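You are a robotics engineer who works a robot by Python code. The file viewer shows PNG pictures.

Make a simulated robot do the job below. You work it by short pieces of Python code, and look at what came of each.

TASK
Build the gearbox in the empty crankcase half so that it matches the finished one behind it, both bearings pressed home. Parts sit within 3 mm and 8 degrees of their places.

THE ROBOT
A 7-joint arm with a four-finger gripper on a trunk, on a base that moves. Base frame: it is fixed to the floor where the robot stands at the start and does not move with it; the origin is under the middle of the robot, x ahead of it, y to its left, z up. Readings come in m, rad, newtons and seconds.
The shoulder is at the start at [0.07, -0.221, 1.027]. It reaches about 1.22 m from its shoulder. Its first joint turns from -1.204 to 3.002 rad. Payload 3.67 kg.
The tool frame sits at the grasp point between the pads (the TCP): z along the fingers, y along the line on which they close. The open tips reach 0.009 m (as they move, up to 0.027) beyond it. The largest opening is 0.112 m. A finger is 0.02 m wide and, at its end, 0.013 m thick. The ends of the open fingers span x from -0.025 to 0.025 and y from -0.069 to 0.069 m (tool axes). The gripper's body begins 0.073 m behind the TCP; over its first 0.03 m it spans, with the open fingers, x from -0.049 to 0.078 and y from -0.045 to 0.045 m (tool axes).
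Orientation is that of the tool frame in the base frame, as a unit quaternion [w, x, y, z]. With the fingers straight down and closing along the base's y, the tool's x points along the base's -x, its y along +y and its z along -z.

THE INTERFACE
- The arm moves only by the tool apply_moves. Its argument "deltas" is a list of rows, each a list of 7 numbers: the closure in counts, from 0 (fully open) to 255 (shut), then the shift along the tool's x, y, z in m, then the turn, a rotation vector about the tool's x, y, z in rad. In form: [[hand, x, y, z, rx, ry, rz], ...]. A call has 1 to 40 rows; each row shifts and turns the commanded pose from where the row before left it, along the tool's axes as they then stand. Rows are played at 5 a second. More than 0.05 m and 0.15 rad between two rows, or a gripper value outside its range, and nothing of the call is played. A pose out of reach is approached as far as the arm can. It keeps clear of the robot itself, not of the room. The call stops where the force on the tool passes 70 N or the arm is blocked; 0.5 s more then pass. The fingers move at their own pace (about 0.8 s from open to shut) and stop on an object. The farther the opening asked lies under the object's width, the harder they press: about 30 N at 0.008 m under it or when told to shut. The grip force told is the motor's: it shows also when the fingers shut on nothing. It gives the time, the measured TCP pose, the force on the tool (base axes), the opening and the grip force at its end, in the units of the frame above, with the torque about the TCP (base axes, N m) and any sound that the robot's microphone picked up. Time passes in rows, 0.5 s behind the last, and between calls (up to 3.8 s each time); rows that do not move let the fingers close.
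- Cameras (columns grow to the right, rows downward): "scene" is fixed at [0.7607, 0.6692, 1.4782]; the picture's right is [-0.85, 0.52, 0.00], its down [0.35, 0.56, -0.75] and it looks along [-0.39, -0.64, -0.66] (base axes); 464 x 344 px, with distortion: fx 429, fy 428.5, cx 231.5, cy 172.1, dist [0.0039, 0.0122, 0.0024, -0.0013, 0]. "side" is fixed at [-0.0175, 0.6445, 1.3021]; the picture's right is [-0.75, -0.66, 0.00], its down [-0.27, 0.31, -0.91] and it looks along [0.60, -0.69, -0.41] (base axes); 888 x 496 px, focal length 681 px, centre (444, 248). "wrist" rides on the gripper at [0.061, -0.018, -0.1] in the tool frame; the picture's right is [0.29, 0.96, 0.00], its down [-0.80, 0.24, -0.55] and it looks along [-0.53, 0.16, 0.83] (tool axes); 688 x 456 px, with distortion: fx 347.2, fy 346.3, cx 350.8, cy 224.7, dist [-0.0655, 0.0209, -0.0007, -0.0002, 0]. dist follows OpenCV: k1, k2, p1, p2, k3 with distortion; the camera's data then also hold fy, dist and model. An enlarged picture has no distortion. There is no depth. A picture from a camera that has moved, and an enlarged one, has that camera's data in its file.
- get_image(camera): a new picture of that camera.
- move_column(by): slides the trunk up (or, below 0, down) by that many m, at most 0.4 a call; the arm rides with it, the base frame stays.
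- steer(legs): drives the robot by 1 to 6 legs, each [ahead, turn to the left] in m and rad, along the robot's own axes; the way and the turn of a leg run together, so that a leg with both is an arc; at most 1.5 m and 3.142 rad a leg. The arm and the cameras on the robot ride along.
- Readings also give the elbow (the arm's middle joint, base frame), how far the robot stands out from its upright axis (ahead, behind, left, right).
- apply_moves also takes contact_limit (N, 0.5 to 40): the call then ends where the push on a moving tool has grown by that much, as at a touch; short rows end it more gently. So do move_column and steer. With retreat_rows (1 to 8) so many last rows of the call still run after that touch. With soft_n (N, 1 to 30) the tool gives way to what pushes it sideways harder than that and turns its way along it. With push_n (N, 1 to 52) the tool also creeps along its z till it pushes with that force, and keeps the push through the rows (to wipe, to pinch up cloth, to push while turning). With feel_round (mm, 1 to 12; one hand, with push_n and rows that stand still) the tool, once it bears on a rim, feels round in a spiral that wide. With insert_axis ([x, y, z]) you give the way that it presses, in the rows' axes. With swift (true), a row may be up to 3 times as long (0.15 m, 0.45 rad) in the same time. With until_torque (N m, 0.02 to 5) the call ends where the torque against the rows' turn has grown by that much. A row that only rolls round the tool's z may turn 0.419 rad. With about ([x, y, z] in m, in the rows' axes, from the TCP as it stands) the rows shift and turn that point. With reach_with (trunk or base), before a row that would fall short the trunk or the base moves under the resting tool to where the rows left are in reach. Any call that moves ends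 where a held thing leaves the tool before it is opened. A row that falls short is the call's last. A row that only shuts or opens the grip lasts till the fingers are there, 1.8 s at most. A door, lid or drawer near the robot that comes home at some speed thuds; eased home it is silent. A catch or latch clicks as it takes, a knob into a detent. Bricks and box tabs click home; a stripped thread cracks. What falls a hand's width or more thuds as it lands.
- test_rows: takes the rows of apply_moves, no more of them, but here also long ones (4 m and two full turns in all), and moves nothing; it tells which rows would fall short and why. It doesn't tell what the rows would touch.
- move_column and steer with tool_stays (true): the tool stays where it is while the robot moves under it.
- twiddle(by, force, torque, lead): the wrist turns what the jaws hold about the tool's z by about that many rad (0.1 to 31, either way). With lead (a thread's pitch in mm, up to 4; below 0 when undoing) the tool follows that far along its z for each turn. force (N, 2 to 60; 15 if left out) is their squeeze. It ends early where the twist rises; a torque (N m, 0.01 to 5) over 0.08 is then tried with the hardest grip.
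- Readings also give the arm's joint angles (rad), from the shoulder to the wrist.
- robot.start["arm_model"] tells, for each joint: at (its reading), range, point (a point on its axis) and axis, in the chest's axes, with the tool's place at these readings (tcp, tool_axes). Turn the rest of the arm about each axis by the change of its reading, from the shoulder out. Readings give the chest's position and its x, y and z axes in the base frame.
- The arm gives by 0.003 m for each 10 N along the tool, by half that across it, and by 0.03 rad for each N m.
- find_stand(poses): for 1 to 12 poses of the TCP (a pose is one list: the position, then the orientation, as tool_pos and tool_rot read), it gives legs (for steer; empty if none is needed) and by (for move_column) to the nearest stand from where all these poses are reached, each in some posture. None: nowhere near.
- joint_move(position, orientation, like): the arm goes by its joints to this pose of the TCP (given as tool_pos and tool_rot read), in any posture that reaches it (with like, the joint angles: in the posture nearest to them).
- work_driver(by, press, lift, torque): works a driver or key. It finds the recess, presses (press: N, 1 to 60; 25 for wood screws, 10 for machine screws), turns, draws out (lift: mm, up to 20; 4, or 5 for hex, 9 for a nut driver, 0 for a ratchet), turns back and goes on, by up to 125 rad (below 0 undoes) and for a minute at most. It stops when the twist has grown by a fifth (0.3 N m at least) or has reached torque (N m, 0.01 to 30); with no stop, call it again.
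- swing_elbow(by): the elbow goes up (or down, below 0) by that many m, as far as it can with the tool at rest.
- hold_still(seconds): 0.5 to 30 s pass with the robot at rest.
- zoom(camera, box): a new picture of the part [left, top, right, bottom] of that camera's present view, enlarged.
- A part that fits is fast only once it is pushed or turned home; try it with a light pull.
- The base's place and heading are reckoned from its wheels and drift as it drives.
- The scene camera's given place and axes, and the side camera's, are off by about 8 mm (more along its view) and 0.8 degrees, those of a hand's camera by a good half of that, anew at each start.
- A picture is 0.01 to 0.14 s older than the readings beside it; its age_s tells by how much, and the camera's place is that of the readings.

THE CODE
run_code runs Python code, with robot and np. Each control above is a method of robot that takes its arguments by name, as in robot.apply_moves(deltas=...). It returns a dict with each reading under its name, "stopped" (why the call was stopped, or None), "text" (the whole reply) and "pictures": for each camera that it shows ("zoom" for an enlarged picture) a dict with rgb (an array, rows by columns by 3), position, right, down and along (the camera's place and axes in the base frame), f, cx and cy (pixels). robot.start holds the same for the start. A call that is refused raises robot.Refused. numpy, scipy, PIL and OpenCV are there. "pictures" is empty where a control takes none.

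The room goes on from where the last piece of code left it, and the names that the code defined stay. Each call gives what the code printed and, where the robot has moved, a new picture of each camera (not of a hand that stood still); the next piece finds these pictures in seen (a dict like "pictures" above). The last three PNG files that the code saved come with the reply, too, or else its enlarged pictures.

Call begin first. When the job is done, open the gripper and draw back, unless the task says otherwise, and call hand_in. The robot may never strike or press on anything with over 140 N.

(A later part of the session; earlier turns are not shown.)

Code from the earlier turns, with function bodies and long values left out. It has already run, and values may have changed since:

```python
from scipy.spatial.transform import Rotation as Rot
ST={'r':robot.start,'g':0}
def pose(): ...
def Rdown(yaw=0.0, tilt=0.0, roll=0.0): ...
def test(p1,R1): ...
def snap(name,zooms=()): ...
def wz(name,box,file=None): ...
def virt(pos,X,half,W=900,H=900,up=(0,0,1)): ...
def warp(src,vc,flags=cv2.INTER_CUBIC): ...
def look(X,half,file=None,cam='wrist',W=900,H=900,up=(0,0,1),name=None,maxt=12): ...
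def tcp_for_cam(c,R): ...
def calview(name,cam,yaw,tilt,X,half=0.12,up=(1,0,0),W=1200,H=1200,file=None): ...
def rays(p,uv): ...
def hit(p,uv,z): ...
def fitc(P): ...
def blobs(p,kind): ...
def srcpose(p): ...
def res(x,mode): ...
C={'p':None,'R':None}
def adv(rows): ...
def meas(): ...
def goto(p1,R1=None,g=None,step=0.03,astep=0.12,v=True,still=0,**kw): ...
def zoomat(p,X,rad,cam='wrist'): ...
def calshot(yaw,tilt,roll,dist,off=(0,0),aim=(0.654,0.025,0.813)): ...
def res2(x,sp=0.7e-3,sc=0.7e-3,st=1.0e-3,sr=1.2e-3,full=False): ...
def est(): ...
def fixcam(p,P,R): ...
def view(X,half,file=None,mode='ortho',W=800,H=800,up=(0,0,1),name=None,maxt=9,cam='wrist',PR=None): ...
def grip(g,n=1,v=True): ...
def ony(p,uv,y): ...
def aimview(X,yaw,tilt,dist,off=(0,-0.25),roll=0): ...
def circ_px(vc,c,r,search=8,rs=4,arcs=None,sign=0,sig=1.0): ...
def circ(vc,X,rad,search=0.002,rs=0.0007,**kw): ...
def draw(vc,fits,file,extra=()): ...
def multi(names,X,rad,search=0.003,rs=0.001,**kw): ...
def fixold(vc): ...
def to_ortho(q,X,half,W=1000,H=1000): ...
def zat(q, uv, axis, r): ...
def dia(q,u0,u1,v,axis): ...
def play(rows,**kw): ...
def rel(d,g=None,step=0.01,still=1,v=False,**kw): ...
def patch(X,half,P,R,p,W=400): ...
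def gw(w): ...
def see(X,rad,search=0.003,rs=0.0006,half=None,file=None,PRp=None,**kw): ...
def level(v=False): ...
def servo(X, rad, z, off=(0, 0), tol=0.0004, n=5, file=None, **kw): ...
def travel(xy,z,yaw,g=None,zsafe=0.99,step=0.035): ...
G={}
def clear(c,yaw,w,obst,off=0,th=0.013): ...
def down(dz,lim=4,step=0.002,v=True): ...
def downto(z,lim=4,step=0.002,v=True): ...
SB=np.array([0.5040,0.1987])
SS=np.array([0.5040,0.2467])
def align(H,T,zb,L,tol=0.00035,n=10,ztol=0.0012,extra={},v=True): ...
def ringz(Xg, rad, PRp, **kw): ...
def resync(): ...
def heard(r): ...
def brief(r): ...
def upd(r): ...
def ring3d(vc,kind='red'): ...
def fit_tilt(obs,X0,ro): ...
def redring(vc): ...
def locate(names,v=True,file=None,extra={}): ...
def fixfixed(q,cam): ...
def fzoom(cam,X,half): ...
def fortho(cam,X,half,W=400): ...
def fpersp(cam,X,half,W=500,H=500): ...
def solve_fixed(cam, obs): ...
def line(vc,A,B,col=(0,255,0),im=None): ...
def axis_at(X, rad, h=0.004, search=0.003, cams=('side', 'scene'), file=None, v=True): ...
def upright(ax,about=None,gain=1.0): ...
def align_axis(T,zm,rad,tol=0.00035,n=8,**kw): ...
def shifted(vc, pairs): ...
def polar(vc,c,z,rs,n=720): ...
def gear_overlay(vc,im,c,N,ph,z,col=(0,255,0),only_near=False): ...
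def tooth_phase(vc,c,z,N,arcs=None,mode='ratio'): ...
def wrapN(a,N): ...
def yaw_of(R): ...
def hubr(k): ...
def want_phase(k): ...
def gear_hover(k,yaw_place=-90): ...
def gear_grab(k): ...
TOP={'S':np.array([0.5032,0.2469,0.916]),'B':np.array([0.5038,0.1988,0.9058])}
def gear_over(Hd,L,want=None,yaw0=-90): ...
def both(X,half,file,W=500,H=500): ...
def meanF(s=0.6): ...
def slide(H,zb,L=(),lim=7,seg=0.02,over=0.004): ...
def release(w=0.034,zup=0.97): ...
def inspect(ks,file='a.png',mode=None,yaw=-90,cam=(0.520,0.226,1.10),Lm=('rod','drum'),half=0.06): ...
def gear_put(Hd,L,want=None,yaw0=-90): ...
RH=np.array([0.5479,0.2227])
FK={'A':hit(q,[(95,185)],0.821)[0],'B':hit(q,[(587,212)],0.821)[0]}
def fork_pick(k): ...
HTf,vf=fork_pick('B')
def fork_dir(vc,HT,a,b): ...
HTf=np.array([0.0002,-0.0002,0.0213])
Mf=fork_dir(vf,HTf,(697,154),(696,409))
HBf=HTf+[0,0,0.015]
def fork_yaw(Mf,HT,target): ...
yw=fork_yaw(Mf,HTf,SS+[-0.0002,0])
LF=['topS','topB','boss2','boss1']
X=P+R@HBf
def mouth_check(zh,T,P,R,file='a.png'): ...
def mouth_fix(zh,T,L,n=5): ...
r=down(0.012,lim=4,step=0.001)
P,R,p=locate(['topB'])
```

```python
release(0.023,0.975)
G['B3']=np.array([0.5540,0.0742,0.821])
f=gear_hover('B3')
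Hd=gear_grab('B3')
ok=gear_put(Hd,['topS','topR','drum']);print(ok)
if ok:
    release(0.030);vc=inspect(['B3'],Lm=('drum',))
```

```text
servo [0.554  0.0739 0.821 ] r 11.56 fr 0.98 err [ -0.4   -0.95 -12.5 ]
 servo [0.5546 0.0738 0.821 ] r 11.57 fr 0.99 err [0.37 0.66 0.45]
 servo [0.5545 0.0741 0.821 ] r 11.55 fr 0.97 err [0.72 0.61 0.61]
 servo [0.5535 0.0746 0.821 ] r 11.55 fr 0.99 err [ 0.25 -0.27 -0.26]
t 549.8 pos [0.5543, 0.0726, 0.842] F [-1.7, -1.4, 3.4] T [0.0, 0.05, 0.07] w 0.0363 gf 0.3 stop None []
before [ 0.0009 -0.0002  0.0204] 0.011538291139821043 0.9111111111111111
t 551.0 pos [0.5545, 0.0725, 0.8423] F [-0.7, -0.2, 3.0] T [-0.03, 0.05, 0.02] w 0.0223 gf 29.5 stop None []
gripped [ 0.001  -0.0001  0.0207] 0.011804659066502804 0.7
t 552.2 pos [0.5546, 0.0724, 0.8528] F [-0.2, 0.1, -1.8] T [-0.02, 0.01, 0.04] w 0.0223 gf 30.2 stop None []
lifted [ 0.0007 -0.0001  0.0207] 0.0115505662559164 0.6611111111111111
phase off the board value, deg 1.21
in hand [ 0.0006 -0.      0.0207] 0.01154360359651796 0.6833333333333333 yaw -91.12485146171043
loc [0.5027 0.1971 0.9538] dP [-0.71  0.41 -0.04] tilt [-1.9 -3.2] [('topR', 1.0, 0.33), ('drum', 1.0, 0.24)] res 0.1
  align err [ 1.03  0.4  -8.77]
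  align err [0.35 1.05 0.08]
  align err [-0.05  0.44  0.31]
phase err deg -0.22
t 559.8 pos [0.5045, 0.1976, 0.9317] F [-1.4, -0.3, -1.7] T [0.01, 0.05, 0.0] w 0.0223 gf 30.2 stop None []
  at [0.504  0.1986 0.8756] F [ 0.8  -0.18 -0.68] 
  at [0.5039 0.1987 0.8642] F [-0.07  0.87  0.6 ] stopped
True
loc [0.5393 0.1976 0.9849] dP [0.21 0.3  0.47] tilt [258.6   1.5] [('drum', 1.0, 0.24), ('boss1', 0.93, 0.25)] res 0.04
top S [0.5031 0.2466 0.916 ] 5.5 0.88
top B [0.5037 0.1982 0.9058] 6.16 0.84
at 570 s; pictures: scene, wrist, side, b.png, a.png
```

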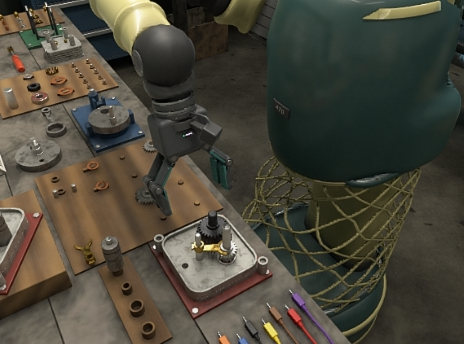

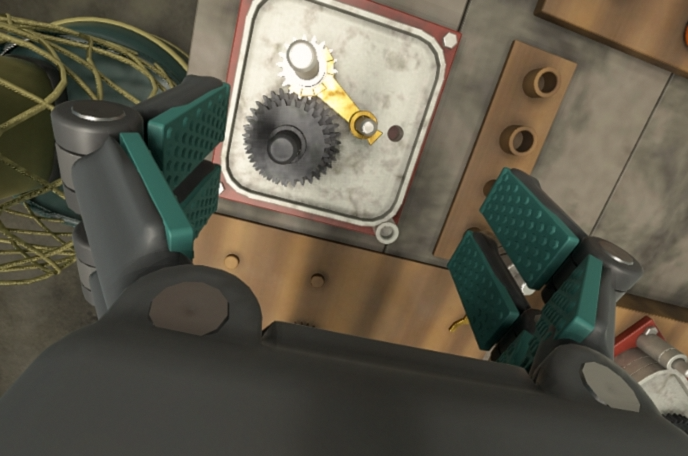

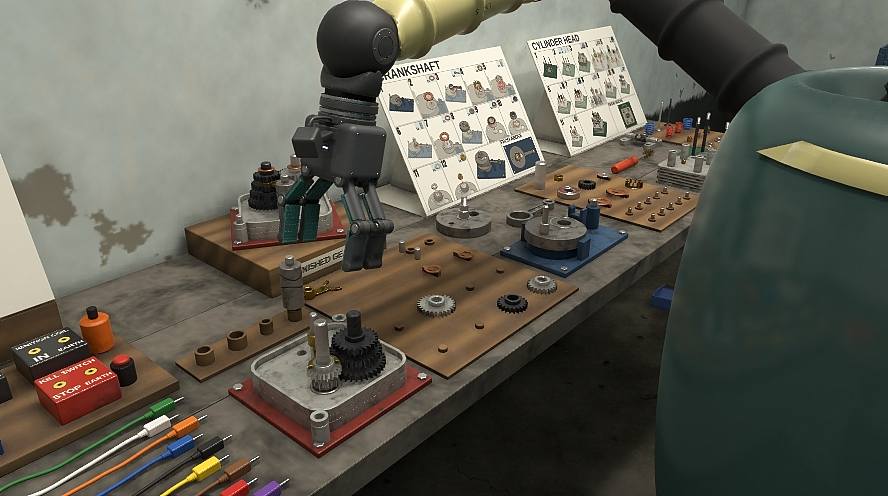

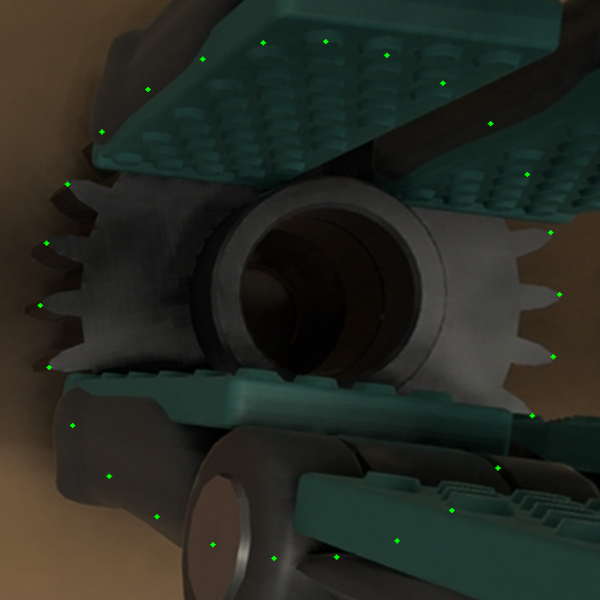

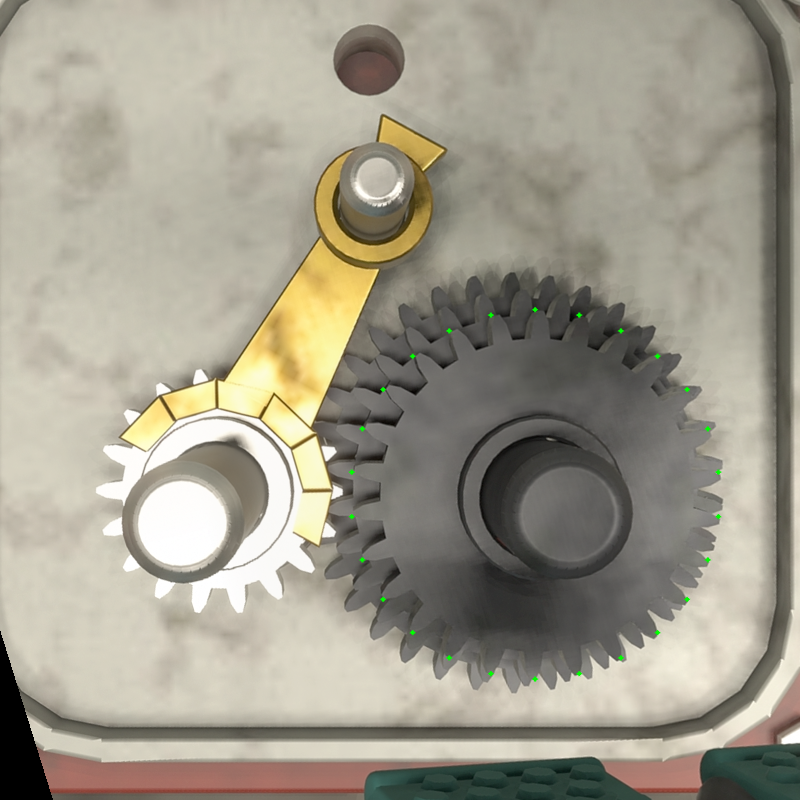

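```python
G['S3']=np.array([0.4740,-0.1596,0.821])
f=gear_hover('S3')
Hd=gear_grab('S3')
ok=gear_put(Hd,['topB','boss2'],want=-np.pi/2+np.radians(1.2));print(ok)
if ok:
    release(0.030);vc=inspect(['B3','S3'],Lm=('drum',))
```

```text
servo [ 0.4746 -0.1599  0.821 ] r 11.57 fr 0.88 err [  3.55   2.38 -11.19]
 servo [ 0.4738 -0.159   0.821 ] r 11.44 fr 0.83 err [-1.39 -0.27  0.63]
 servo [ 0.474  -0.1604  0.821 ] r 11.59 fr 0.87 err [ 0.18 -0.08  0.03]
t 578.3 pos [0.4724, -0.1593, 0.8416] F [0.8, -0.6, -0.2] T [0.02, -0.02, -0.02] w 0.0356 gf 0.0 stop None []
before [-0.0011  0.0002  0.021 ] 0.01147979583139136 0.9
t 579.3 pos [0.4721, -0.1578, 0.8426] F [1.0, 0.1, -0.6] T [0.01, 0.01, 0.02] w 0.0213 gf 30.0 stop None []
gripped [-0.     -0.0001  0.0217] 0.01188105662189892 0.8388888888888889
t 580.6 pos [0.4739, -0.1599, 0.8545] F [0.1, -0.2, -1.6] T [0.03, -0.04, -0.01] w 0.0213 gf 29.4 stop None []
lifted [-0.     -0.0001  0.0217] 0.011861932089066341 0.85
phase off the board value, deg 0.22
in hand [-0.0003  0.      0.0217] 0.01159823621599001 0.7166666666666667 yaw -89.24107659640646
loc [0.5033 0.2451 0.9657] dP [-0.33  0.19 -0.16] tilt [-0.9 -2.5] [('topB', 0.88, 0.26)] res 0.01
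  align err [-0.21  1.6  -9.56]
  align err [ 0.39 -0.06 -1.91]
  align err [ 0.17 -1.03  1.25]
  align err [ 0.82 -0.68  0.26]
  align err [-0.28  0.75  0.56]
  align err [0.02 0.66 0.54]
phase err deg -0.07
t 591.0 pos [0.5017, 0.2479, 0.9414] F [0.8, -0.6, 0.2] T [-0.01, -0.01, 0.02] w 0.0213 gf 29.7 stop None []
  at [0.5043 0.2479 0.885 ] F [ 0.13 -0.09 -1.33] 
  at [0.5031 0.2467 0.8653] F [ 2.39 -1.06 -0.38] 
  at [0.5036 0.2459 0.8642] F [-0.14  0.39  0.82] stopped
True
loc [0.5367 0.1955 0.9821] dP [-0.38 -0.06  1.52] tilt [255.3  -0.8] [('drum', 1.0, 0.23), ('boss1', 0.96, 0.28)] res 0.08
top S [0.5031 0.2468 0.916 ] 5.48 0.9
top B [0.5038 0.1984 0.9058] 6.14 0.79
at 604 s; pictures: scene, wrist, side, b.png, a.png
```

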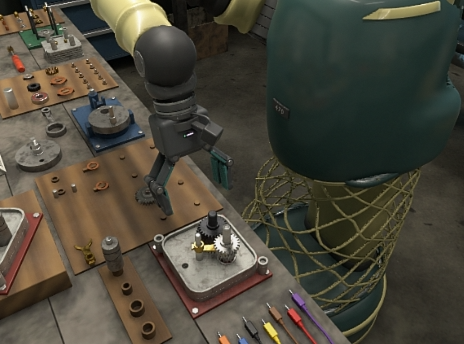

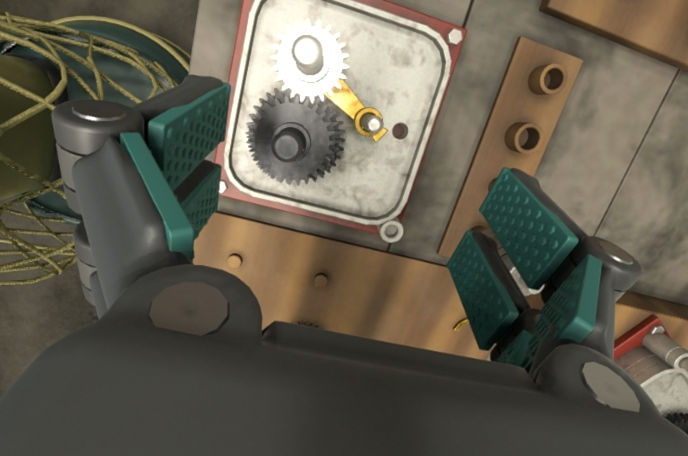

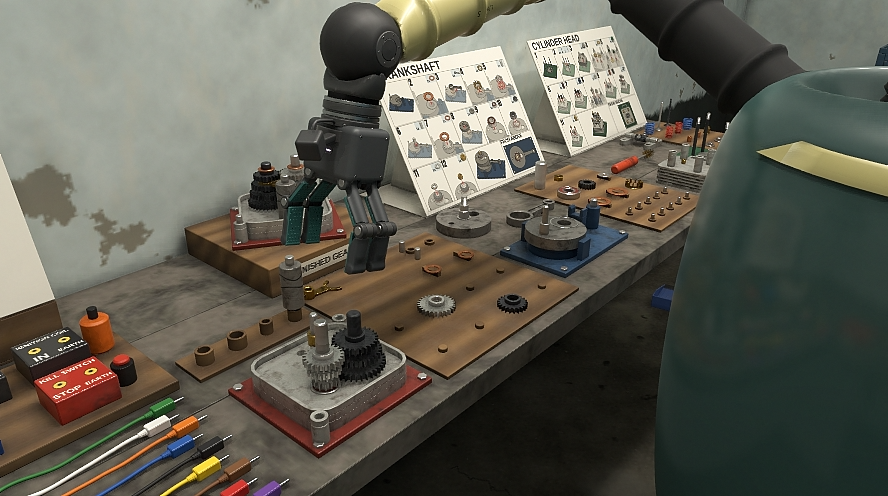

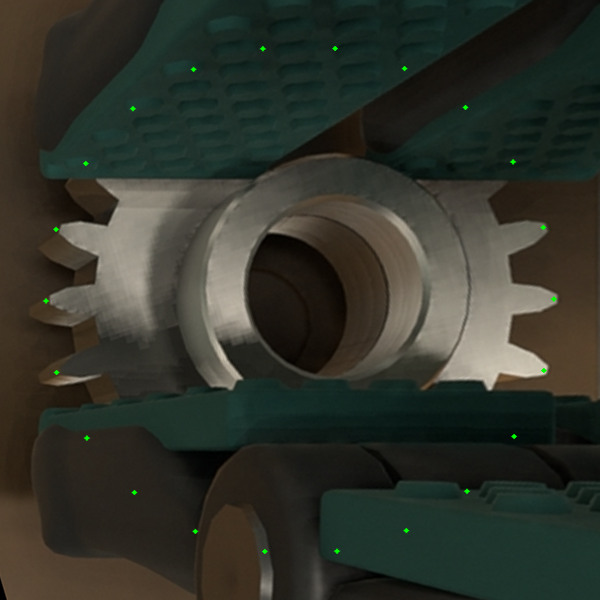

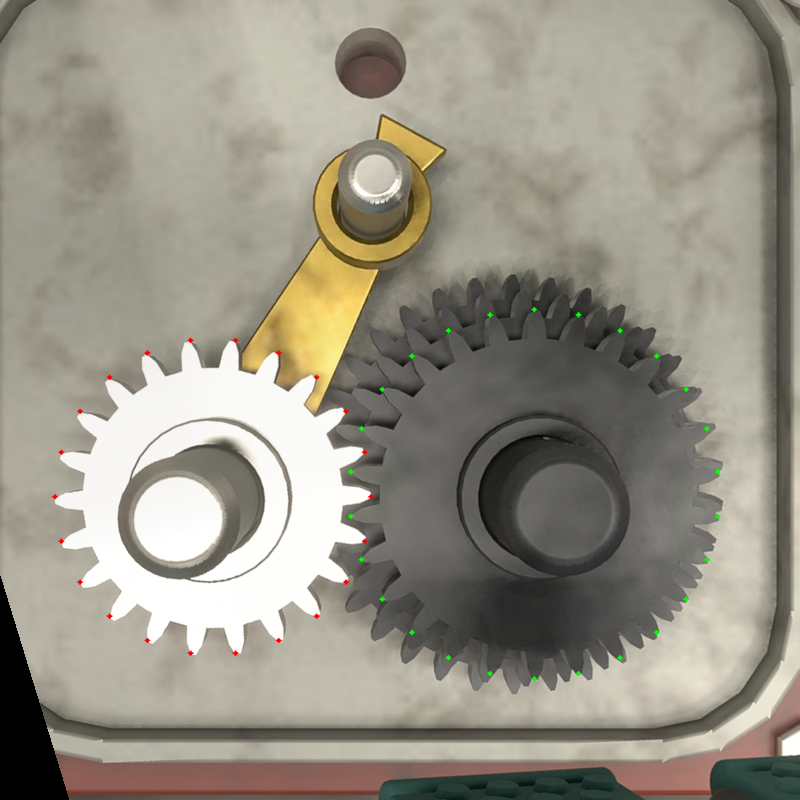

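```python
goto(C['p']+[0,0,0.01],Rdown(-90),v=False)
travel([0.66,0.08],1.0,-180,g=gw(0.04),zsafe=1.0)
travel(FK['A'][:2],0.93,-270,g=gw(0.028),zsafe=1.0)
r=downto(0.88,step=0.005);assert not r['stopped']
def fork_pick(k):
    f=see(FK[k],0.0086,rs=0.0004);print(f['c'],f['tool'],f['fr']);assert f['fr']>0.6
    FK[k]=f['c'];rel([*(f['c']-f['P'])[:2],0]);r=downto(0.862,step=0.004);assert not r['stopped']
    f=servo(FK[k],0.0086,0.862,tol=0.0006,rs=0.0004,file='b.png');FK[k]=f['c']
    r=downto(0.8415);assert not r['stopped']
    f=servo(FK[k],0.0086,0.8415,tol=0.0006,rs=0.0004,n=4)
    r=grip(gw(0.002),3)
    f=see(FK[k],0.0086,rs=0.0003);print('gripped',f['tool'],f['r'],f['fr']);HT=f['tool'].copy()
    rel([0,0,0.02],step=0.004,v=True)
    P,R,p=est();f=see(P+R@HT,0.0086,rs=0.0003,PRp=(P,R,p));print('lifted',f['tool'],f['r'],f['fr']);HT=f['tool'].copy()
    vc=view(P+R@(HT+[0.022,0,0.009]),0.042,'a.png',W=840,H=560,PR=(P,R))
    return HT,vc
HTf,vf=fork_pick('A')
```

```text
t 616.0 pos [0.7159, 0.0983, 0.8809] F [-0.6, -0.1, -0.3] T [0.02, 0.01, 0.01] w 0.028 gf 0.1 stop None []
[0.7185 0.0997 0.821 ] [-0.0022 -0.0016  0.0603] 0.9277777777777778
t 618.2 pos [0.7166, 0.1022, 0.861] F [-0.1, -0.6, 0.1] T [0.01, 0.0, 0.01] w 0.028 gf 0.0 stop None []
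 servo [0.7185 0.1007 0.821 ] r 8.95 fr 0.87 err [ 1.38 -0.41  0.49]
 servo [0.719  0.0996 0.821 ] r 8.87 fr 0.89 err [ 0.77 -0.52  2.14]
 servo [0.7174 0.1005 0.821 ] r 8.94 fr 0.83 err [-0.77  0.78 -1.62]
 servo [0.7176 0.1002 0.821 ] r 8.92 fr 0.89 err [-0.06 -1.2   0.31]
 servo [0.7193 0.1003 0.821 ] r 8.9 fr 0.86 err [ 0.35 -0.14  0.84]
t 623.1 pos [0.7198, 0.0995, 0.8409] F [-0.2, -0.3, 0.9] T [-0.04, 0.01, 0.03] w 0.028 gf 0.0 stop None []
 servo [0.719  0.1001 0.821 ] r 8.56 fr 0.92 err [-0.88  0.51  0.13]
 servo [0.719  0.0999 0.821 ] r 8.88 fr 0.88 err [-0.84  0.32 -0.22]
 servo [0.7191 0.1005 0.821 ] r 8.56 fr 0.96 err [0.72 0.57 0.25]
 servo [0.7181 0.1011 0.821 ] r 8.94 fr 0.83 err [ 0.02 -0.43 -0.55]
t 625.9 pos [0.7177, 0.1016, 0.8415] F [-0.1, 0.3, -0.2] T [0.0, -0.05, 0.0] w 0.0142 gf 30.2 stop None []
gripped [ 0.0002 -0.0001  0.0207] 0.00891546013913092 0.6333333333333333
t 627.4 pos [0.7179, 0.0998, 0.8606] F [-0.5, 0.2, -0.6] T [0.04, -0.03, -0.01] w 0.0142 gf 29.7 stop None []
lifted [ 0.0002 -0.0002  0.0207] 0.0089141546540356 0.6333333333333333
at 627 s; pictures: scene, wrist, side, b.png, a.png
```

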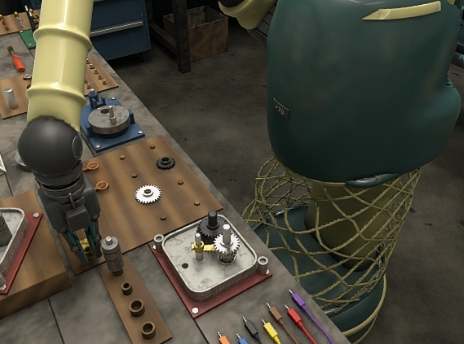

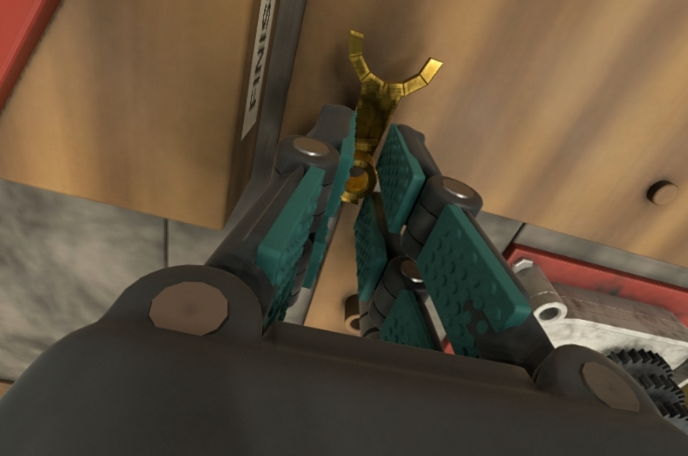

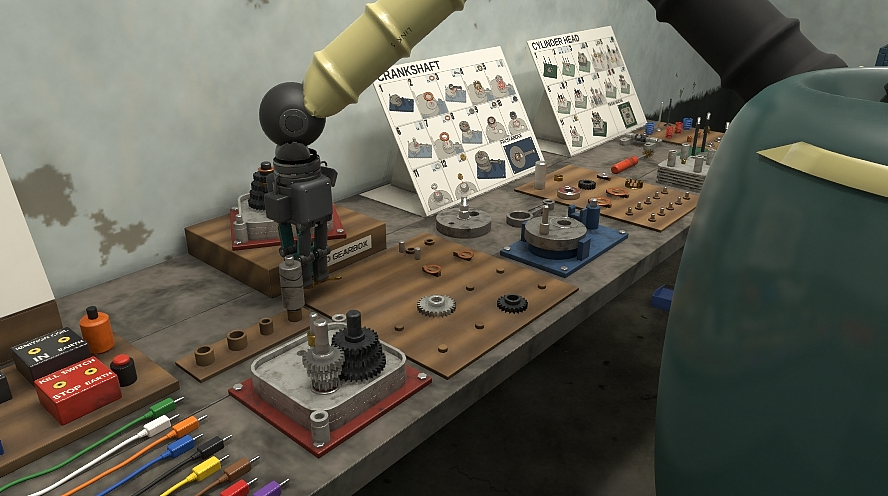

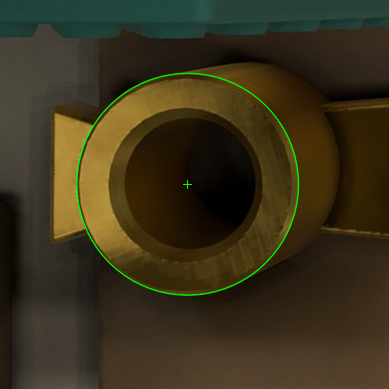

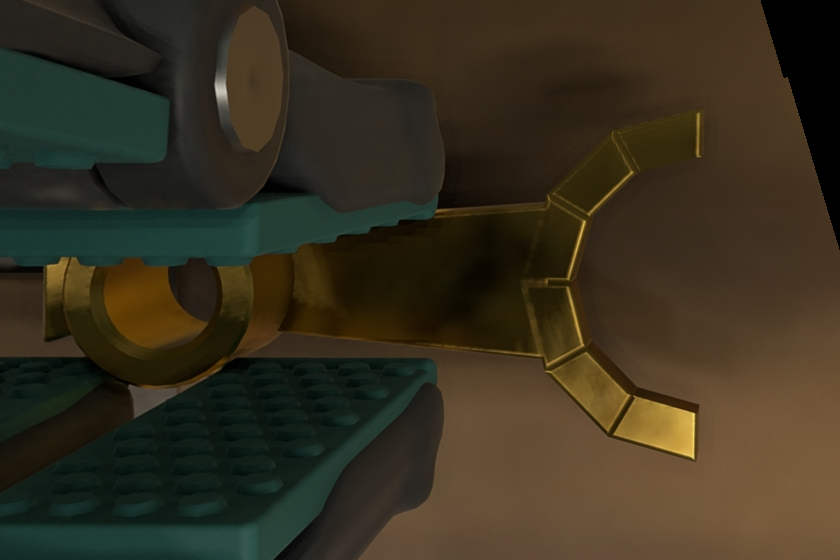

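```python
HTf=np.array([0.0,-0.0001,0.0207])
Mf=fork_dir(vf,HTf,(701,157),(697,412));HBf=HTf+[0,0,0.015]
yw=fork_yaw(Mf,HTf,SB+[-0.0001,-0.0002]);print(yw)
goto([C['p'][0],C['p'][1],0.99],v=False,step=0.02)
travel([0.62,0.12],0.99,-130,zsafe=0.99)
travel(TOP['R'],0.975,yw,zsafe=0.99)
print(ST['r']['joint angles'])
LF=['topS','topB','boss1']
P,R,p,e=align(HBf,TOP['R'],0.915,LF,tol=0.001,n=3)
P,R,p,e=align(HBf,TOP['R'],0.9015,LF,tol=0.00045,n=8,ztol=0.0016)
print('mouth at',P+R@Mf)
both(TOP['R'],0.04,'b.png')
```

```text
mouth [0.0501 0.0002 0.0297] gap 0.02550313706193805 len 0.0501258907032618 angle in hand 0.3993017631190979
29.21009550609216
[1.883, 0.143, 1.59, 1.82, 1.887, 1.553, -1.963]
loc [0.5472 0.2223 0.9735] dP [0.2  0.75 0.13] tilt [4.  1.6] [('topB', 0.91, 0.4), ('boss1', 0.92, 0.47)] res 0.03
  align err [  0.46   0.26 -22.85]
  align err [ 0.85  0.29 -1.44]
  align err [ 0.65 -0.81  0.12]
loc [0.547  0.2233 0.9506] dP [-0.2   0.27  1.32] tilt [4.6 2.3] [('topB', 0.92, 0.44), ('boss1', 0.89, 0.37)] res 0.07
  align err [  0.66  -0.8  -13.38]
  align err [-0.42  1.18  0.53]
  align err [ 0.01 -0.61  0.76]
  align err [ 0.03 -0.72  0.77]
  align err [ 1.06 -0.33  1.16]
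  align err [-0.14  0.25  2.13]
  align err [-0.75 -0.3   0.01]
  align err [-0.56 -0.32 -0.23]
mouth at [0.5041 0.1991 0.9077]
at 648 s; pictures: scene, wrist, side, b.png
```

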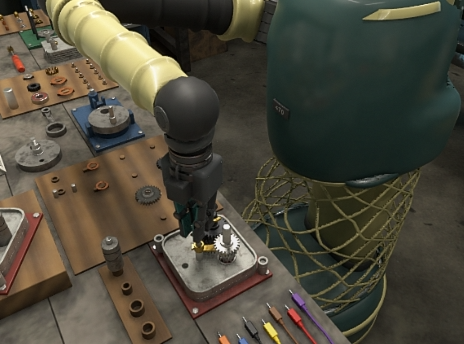

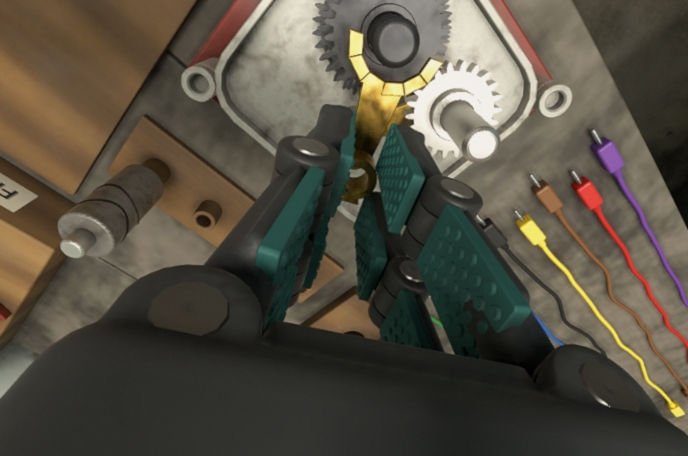

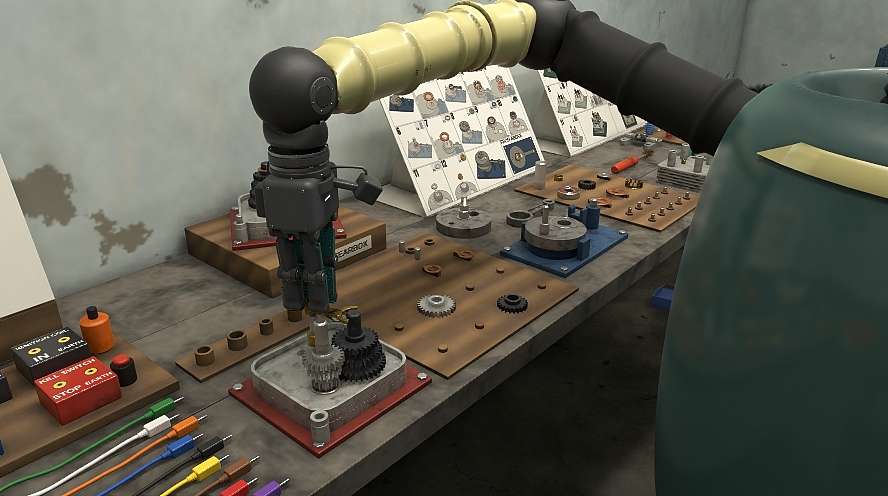

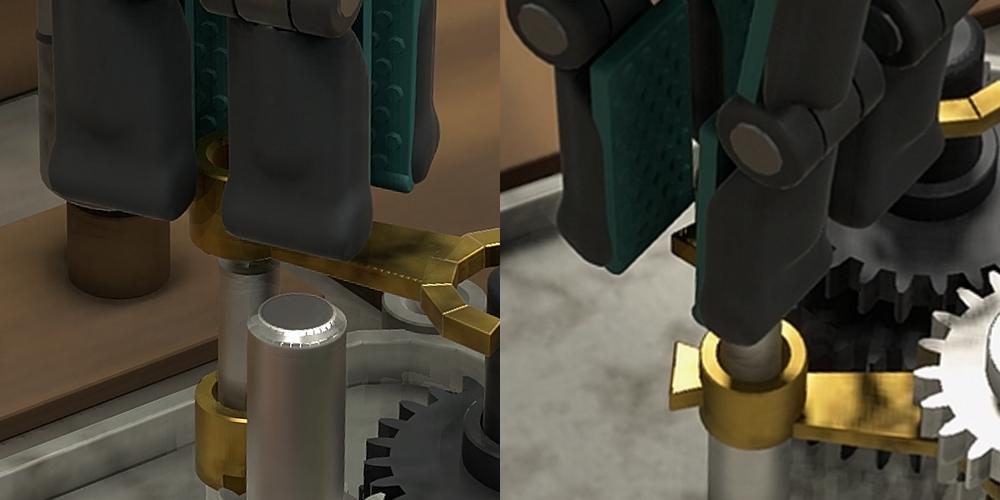

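```python
r=down(0.013,lim=5,step=0.0012)
assert not r['stopped']
P,R,p=locate(LF);X=P+R@HBf;print(X)
r=down(X[2]-0.8805,lim=5,step=0.002);assert not r['stopped']
P,R=mouth_fix(0.8790,SB,LF)
r=down(0.012,lim=4,step=0.001)
P,R,p=locate(LF);print(P+R@HBf,meanF())
d=mouth_check(0.8790,SB,P,R)
both([0.525,0.21,0.875],0.04,'b.png')
```

```text
t 650.2 pos [0.5482, 0.2212, 0.9241] F [1.0, 0.4, 0.4] T [0.02, 0.01, 0.01] w 0.0142 gf 29.5 stop None []
loc [0.5481 0.2221 0.9253] dP [-1.35  0.88  1.13] tilt [3.3 1.7] [('topB', 0.85, 0.26), ('boss1', 0.92, 0.4)] res 0.09
[0.5481 0.2221 0.8896]
t 651.5 pos [0.5487, 0.2227, 0.9158] F [-0.3, -0.5, -0.5] T [0.0, 0.0, -0.02] w 0.0142 gf 29.6 stop None []
hub [0.5038 0.1981 0.879 ] 11.6 0.68 mouth-hub in tool axes [-0.23  0.65 -8.04]
F [-0.12  0.18 -0.84]
hub [0.5038 0.1981 0.879 ] 11.6 0.69 mouth-hub in tool axes [-0.17  0.52 -7.72]
F [-0.11 -0.24 -0.22]
hub [0.5038 0.1982 0.879 ] 11.59 0.71 mouth-hub in tool axes [-0.41 -0.32 -7.03]
t 656.1 pos [0.5473, 0.2226, 0.9072] F [0.1, 0.4, 0.4] T [-0.03, 0.01, -0.01] w 0.0142 gf 29.9 stop stopped in row 9: the force on the tool changed by as much as was asked; the commanded pose now lies on the row's line, as far along as the tool got []
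loc [0.5476 0.2225 0.9082] dP [-0.78  0.05  0.55] tilt [4.4 0.7] [('topB', 0.86, 0.27), ('boss1', 0.93, 0.32)] res 0.06
[0.5476 0.2225 0.8725] [-0.05  0.19  0.74]
hub [0.5035 0.1983 0.879 ] 11.58 0.7 mouth-hub in tool axes [-0.2  -0.05  0.55]
at 657 s; pictures: scene, wrist, side, a.png, b.png
```

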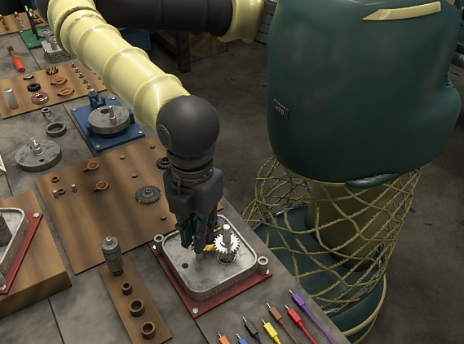

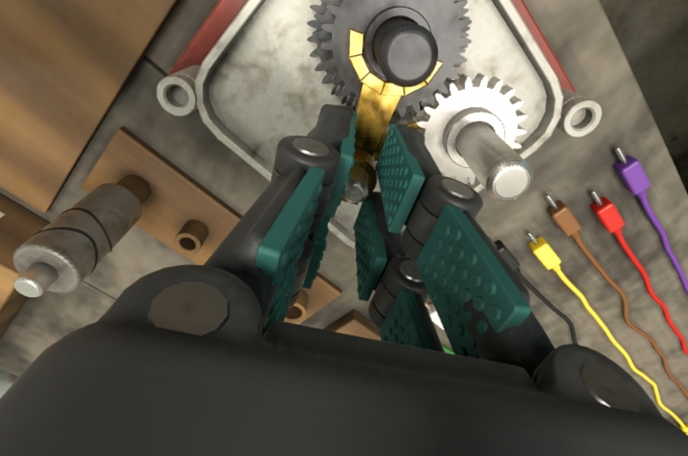

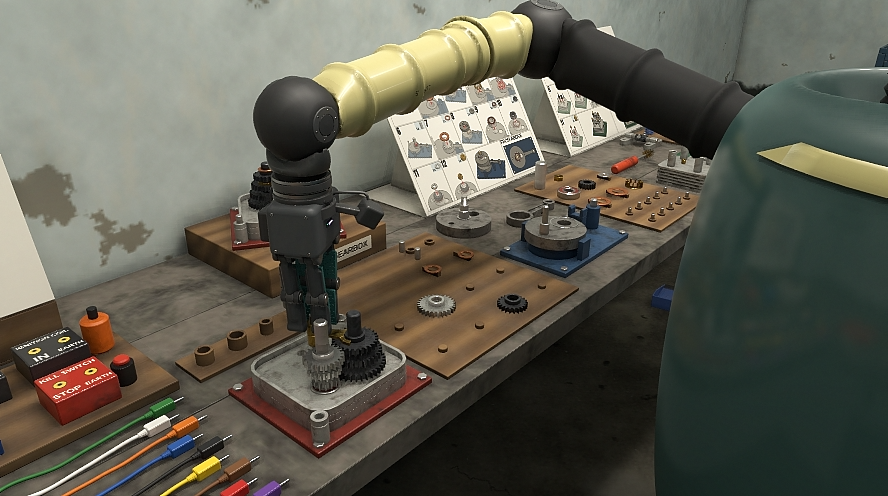

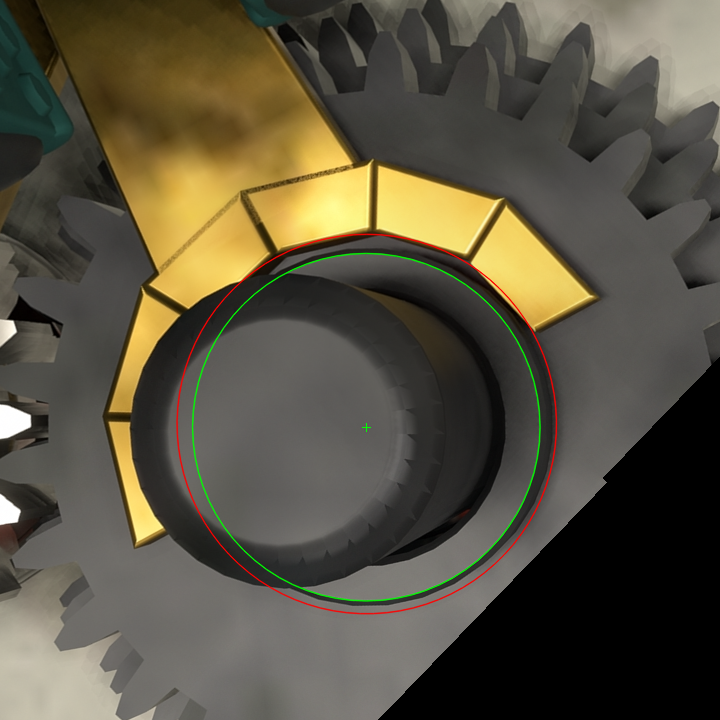

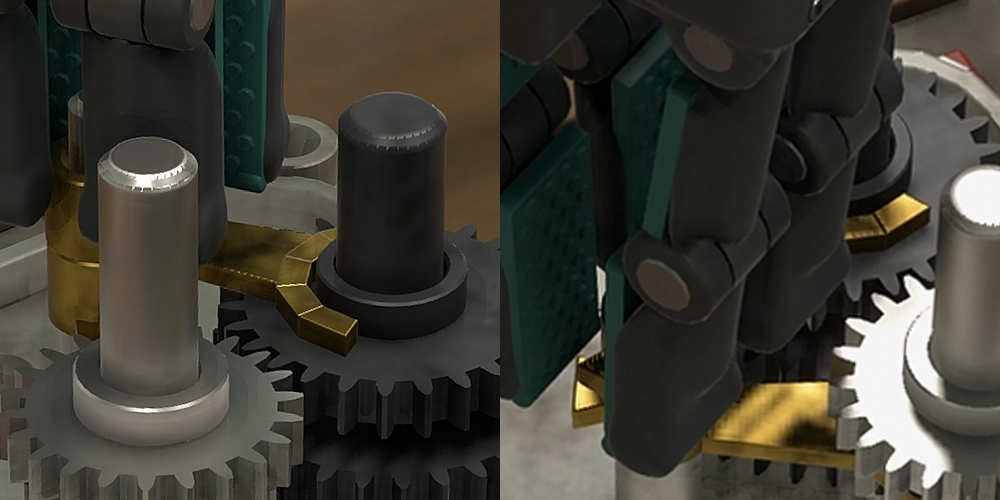

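```python
release(0.023,0.98)
G['B4']=np.array([0.4740,-0.0817,0.821])
f=gear_hover('B4')
Hd=gear_grab('B4')
ok=gear_put(Hd,['topS','topR','drum'],want=want_phase('B4')+np.radians(0.6));print(ok)
if ok:
    release(0.030);vc=inspect(['B4'],Lm=('drum',))
```

```text
servo [ 0.4741 -0.0815  0.821 ] r 11.94 fr 0.88 err [  4.23  -0.   -13.61]
 servo [ 0.4731 -0.0809  0.821 ] r 11.96 fr 0.99 err [-2.38 -0.67  0.69]
 servo [ 0.4746 -0.0817  0.821 ] r 11.9 fr 0.98 err [0.35 0.32 1.73]
 servo [ 0.4735 -0.0813  0.821 ] r 11.92 fr 0.98 err [0.74 0.4  0.96]
 servo [ 0.4743 -0.0814  0.821 ] r 11.98 fr 0.98 err [ 0.48  0.01 -0.72]
t 671.7 pos [0.4742, -0.0823, 0.8403] F [0.5, -0.2, -0.7] T [-0.02, -0.02, -0.02] w 0.0363 gf 0.1 stop None []
before [0.0011 0.     0.0189] 0.011775435693546304 0.9166666666666666
t 672.9 pos [0.4729, -0.0819, 0.8413] F [-0.4, 0.8, 3.8] T [0.04, -0.03, 0.0] w 0.0218 gf 30.1 stop None []
gripped [ 0.0006 -0.0003  0.0203] 0.011866740249643319 0.8
t 674.1 pos [0.4738, -0.0815, 0.8539] F [-0.6, 0.0, -0.5] T [0.03, -0.02, 0.0] w 0.0218 gf 30.0 stop None []
lifted [ 0.0006 -0.0003  0.0203] 0.011873084556113895 0.7888888888888889
phase off the board value, deg -0.21
in hand [ 0.0004 -0.0002  0.0203] 0.011479109428653012 0.6833333333333333 yaw -89.82816704740961
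loc [0.5029 0.1988 0.9536] dP [-0.21  1.15 -0.25] tilt [-1.1 -1.6] [('topR', 0.99, 0.26)] res 0.01
  align err [ 1.01 -0.88 -9.01]
  align err [ 0.89 -1.19 -0.3 ]
  align err [ 0.04  0.35 -0.3 ]
phase err deg -0.47
t 682.9 pos [0.5043, 0.1963, 0.9323] F [-0.9, 1.6, -1.1] T [0.03, -0.01, -0.02] w 0.0218 gf 29.5 stop None []
  at [0.5046 0.1982 0.8805] F [-0.45  2.77  4.9 ] 
  at [0.5046 0.1983 0.8804] F [-0.76  2.11  0.8 ] stopped
  at [0.5042 0.1977 0.8792] F [-0.81  0.84  0.09] stopped
True
loc [0.5378 0.1971 0.9849] dP [-0.12  0.64  0.58] tilt [260.5  -0.6] [('drum', 0.99, 0.23), ('boss1', 0.94, 0.24)] res 0.1
top S [0.5032 0.2467 0.916 ] 5.48 0.87
top B [0.5038 0.1982 0.9058] 6.16 0.85
at 696 s; pictures: scene, wrist, side, b.png, a.png
```

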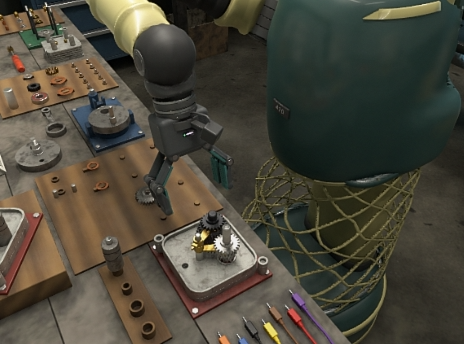

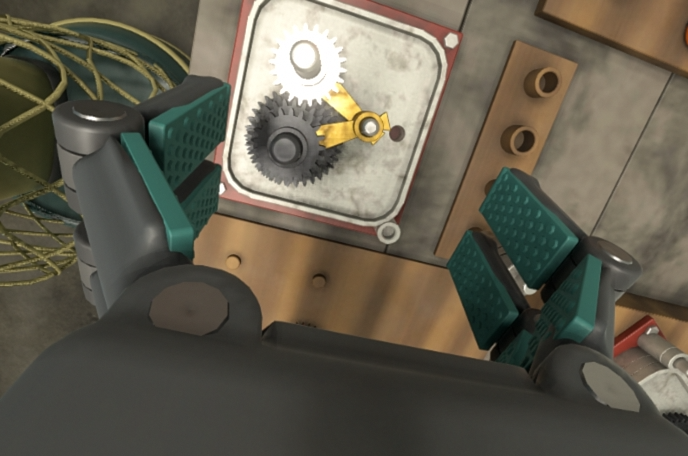

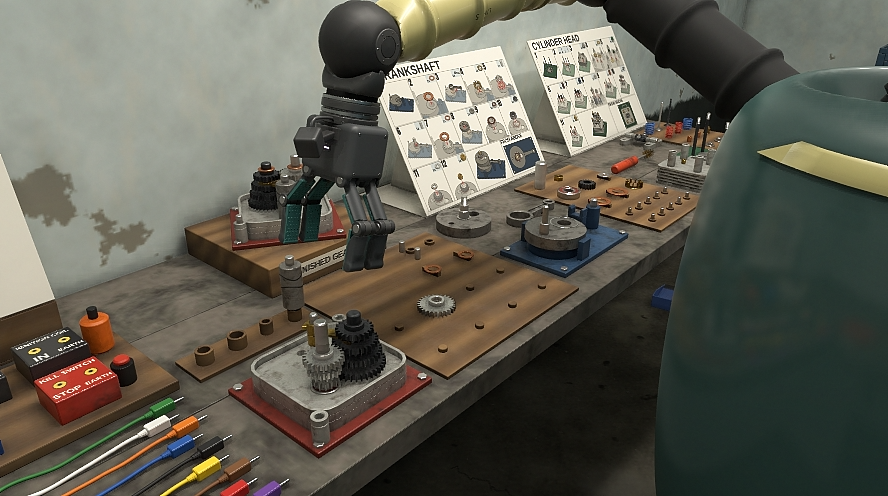

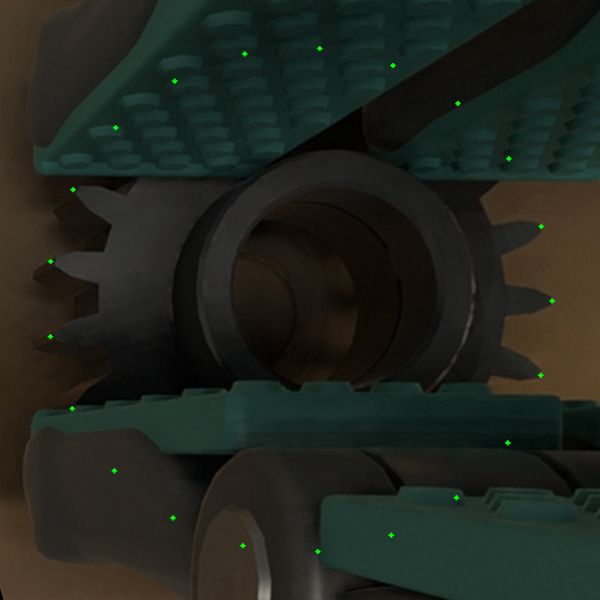

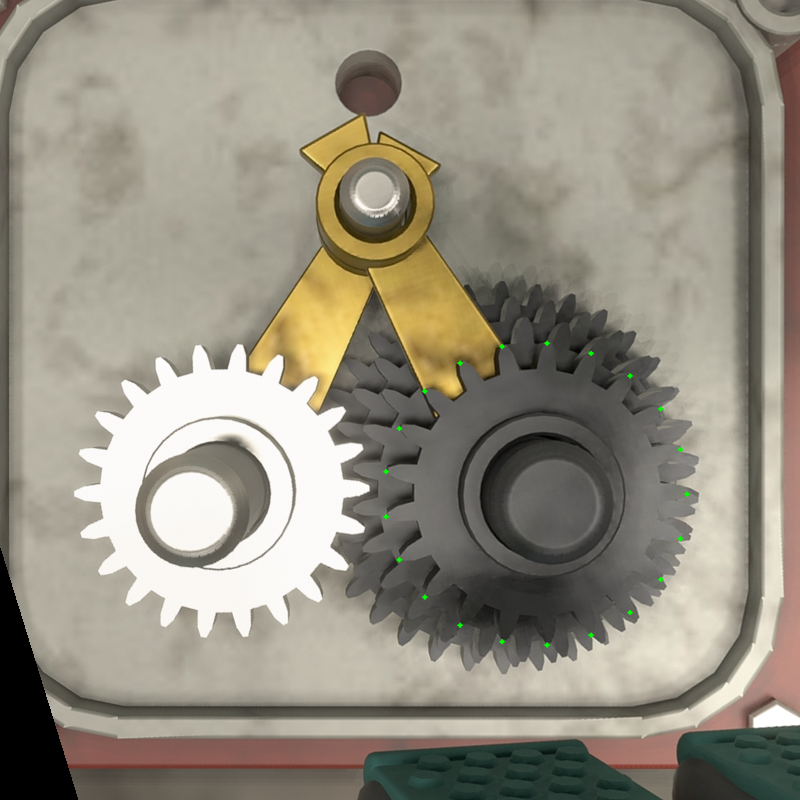

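```python
G['S4']=np.array([0.5540,-0.0037,0.821])
f=gear_hover('S4')
Hd=gear_grab('S4')
ok=gear_put(Hd,['topB','boss2'],want=-np.pi/2+np.radians(0.3));print(ok)
if ok:
    release(0.030);vc=inspect(['B4','S4'],Lm=('drum',))
```

```text
servo [ 0.5539 -0.0046  0.821 ] r 11.85 fr 0.93 err [  3.29   0.99 -11.32]
 servo [ 0.554  -0.0034  0.821 ] r 11.9 fr 0.74 err [ 0.35 -0.93  0.11]
 servo [ 0.5541 -0.0044  0.821 ] r 11.55 fr 0.95 err [-0.2   0.14  0.51]
t 702.9 pos [0.5546, -0.0042, 0.8414] F [0.8, -0.2, 0.2] T [0.03, 0.0, 0.02] w 0.0367 gf 0.1 stop None []
before [ 0.0003 -0.0011  0.0209] 0.011869900281887924 0.7444444444444445
t 703.9 pos [0.5549, -0.0037, 0.8436] F [-1.3, -0.1, 2.0] T [0.01, 0.0, 0.02] w 0.0216 gf 29.9 stop None []
gripped [ 0.     -0.      0.0222] 0.01184453882786543 0.7333333333333333
t 705.0 pos [0.5544, -0.0036, 0.8539] F [-0.3, 0.5, -1.5] T [-0.03, 0.02, -0.02] w 0.0216 gf 30.0 stop None []
lifted [ 0.     -0.0001  0.0222] 0.011885024942715977 0.7833333333333333
phase off the board value, deg 0.04
in hand [-0.0002  0.      0.0222] 0.011578827641219588 0.75 yaw -89.93488510287219
loc [0.503  0.2451 0.9642] dP [0. 0. 0.] tilt [2.2 0.4] [] res None
  align err [ 0.29  1.51 -7.48]
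  align err [ 1.   -0.78 -1.46]
  align err [0.1  0.61 0.41]
  align err [-0.46 -0.48  0.13]
  align err [-0.33 -0.54  0.16]
  align err [ 1.01 -0.42 -0.84]
phase err deg -0.26
t 716.0 pos [0.5032, 0.2476, 0.942] F [0.1, -1.0, -2.0] T [-0.01, -0.01, 0.06] w 0.0216 gf 29.8 stop None []
  at [0.5027 0.2463 0.886 ] F [ 0.8  -0.55 -0.93] 
  at [0.5032 0.2479 0.8774] F [-0.07 -0.32  0.51] stopped
True
loc [0.5356 0.1962 0.9845] dP [-0.09  0.17  1.  ] tilt [261.4  -2.6] [('drum', 0.98, 0.24), ('boss1', 0.94, 0.28)] res 0.07
top S [0.5031 0.247  0.916 ] 5.46 0.89
top B [0.5038 0.1984 0.9058] 6.16 0.85
at 726 s; pictures: scene, wrist, side, b.png, a.png
```

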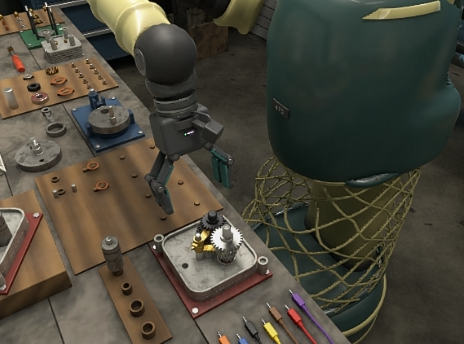

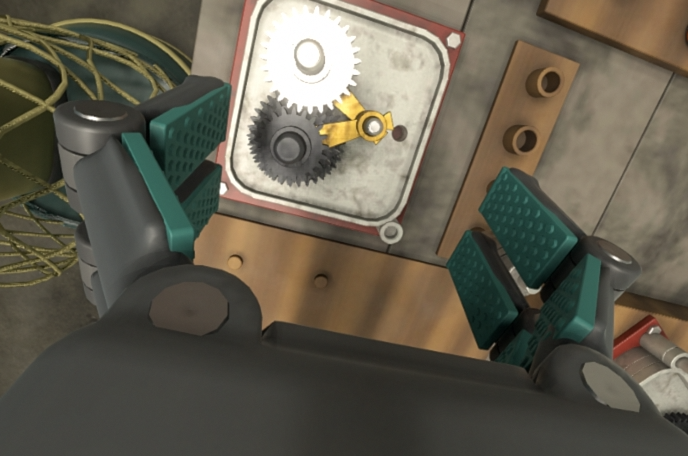

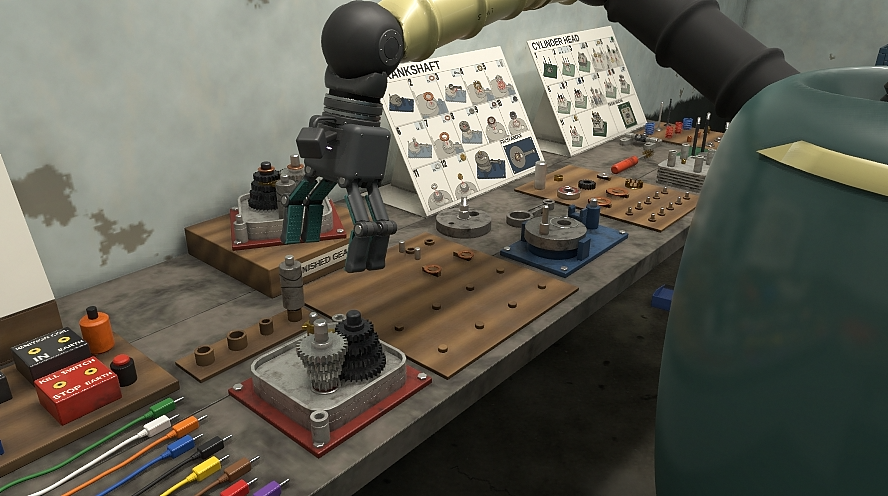

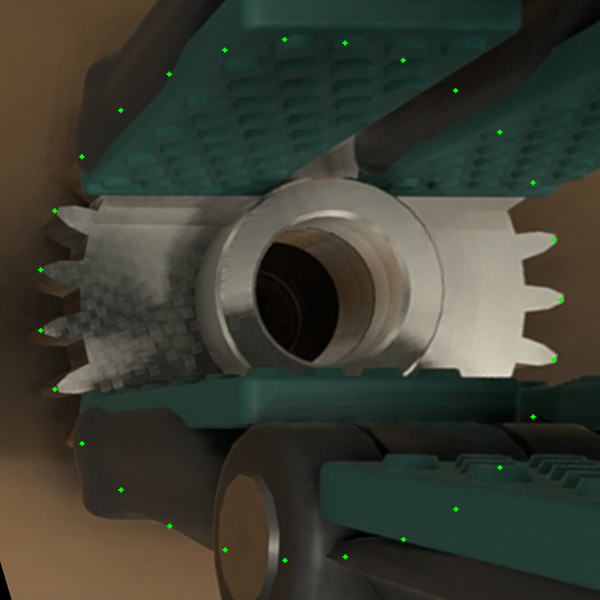

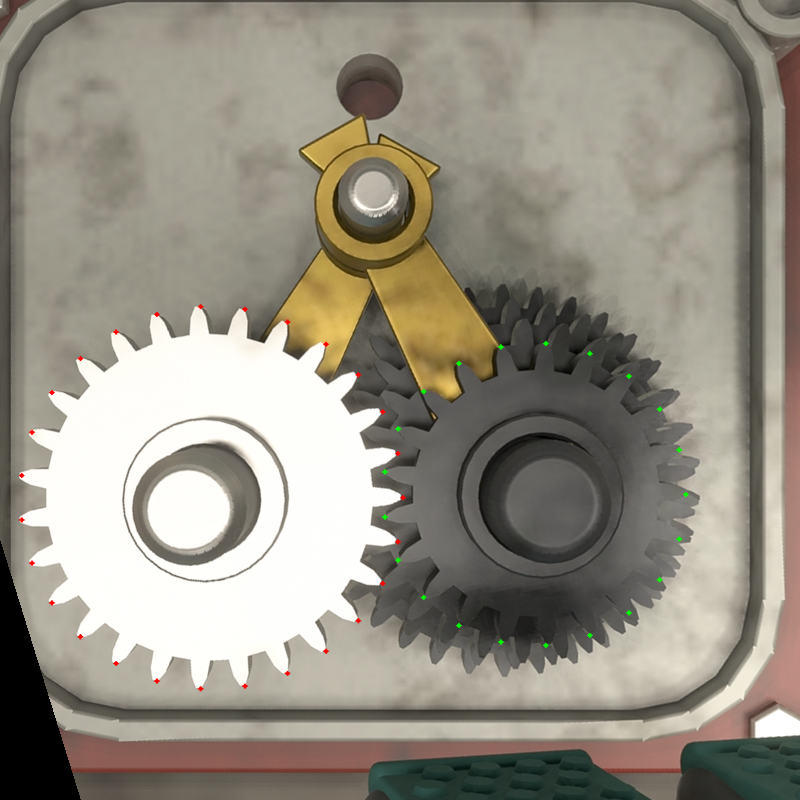

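```python
goto(C['p']+[0,0,0.005],Rdown(-90),v=False)
WS={'W1':np.array([0.6311,-0.0815,0.816]),'W2':np.array([0.6263,-0.1591,0.816])}
travel(WS['W1'],0.865,0,g=gw(0.038),zsafe=0.98)
f=servo(WS['W1'],0.0095,0.856,tol=0.0006,rs=0.0005,file='a.png',sign=1)
f2=see(f['c'],0.0137,rs=0.0005,search=0.001,file='b.png');print(f2['c'],f2['r'])
both(WS['W1'],0.03,'c.png',400,400)
```

```text
servo [ 0.6308 -0.0821  0.816 ] r 8.83 fr 1.0 err [  2.25   2.02 -12.07]
 servo [ 0.6318 -0.0815  0.816 ] r 9.01 fr 0.8 err [ 0.92 -1.34  0.2 ]
 servo [ 0.6305 -0.0815  0.816 ] r 8.94 fr 0.82 err [-1.07  0.09  1.06]
 servo [ 0.6311 -0.0824  0.816 ] r 9.01 fr 0.8 err [ 0.1  -0.1   0.35]
[ 0.6312 -0.0825  0.816 ] 0.01403589798903816
at 734 s; pictures: scene, wrist, side, a.png, b.png, c.png
```

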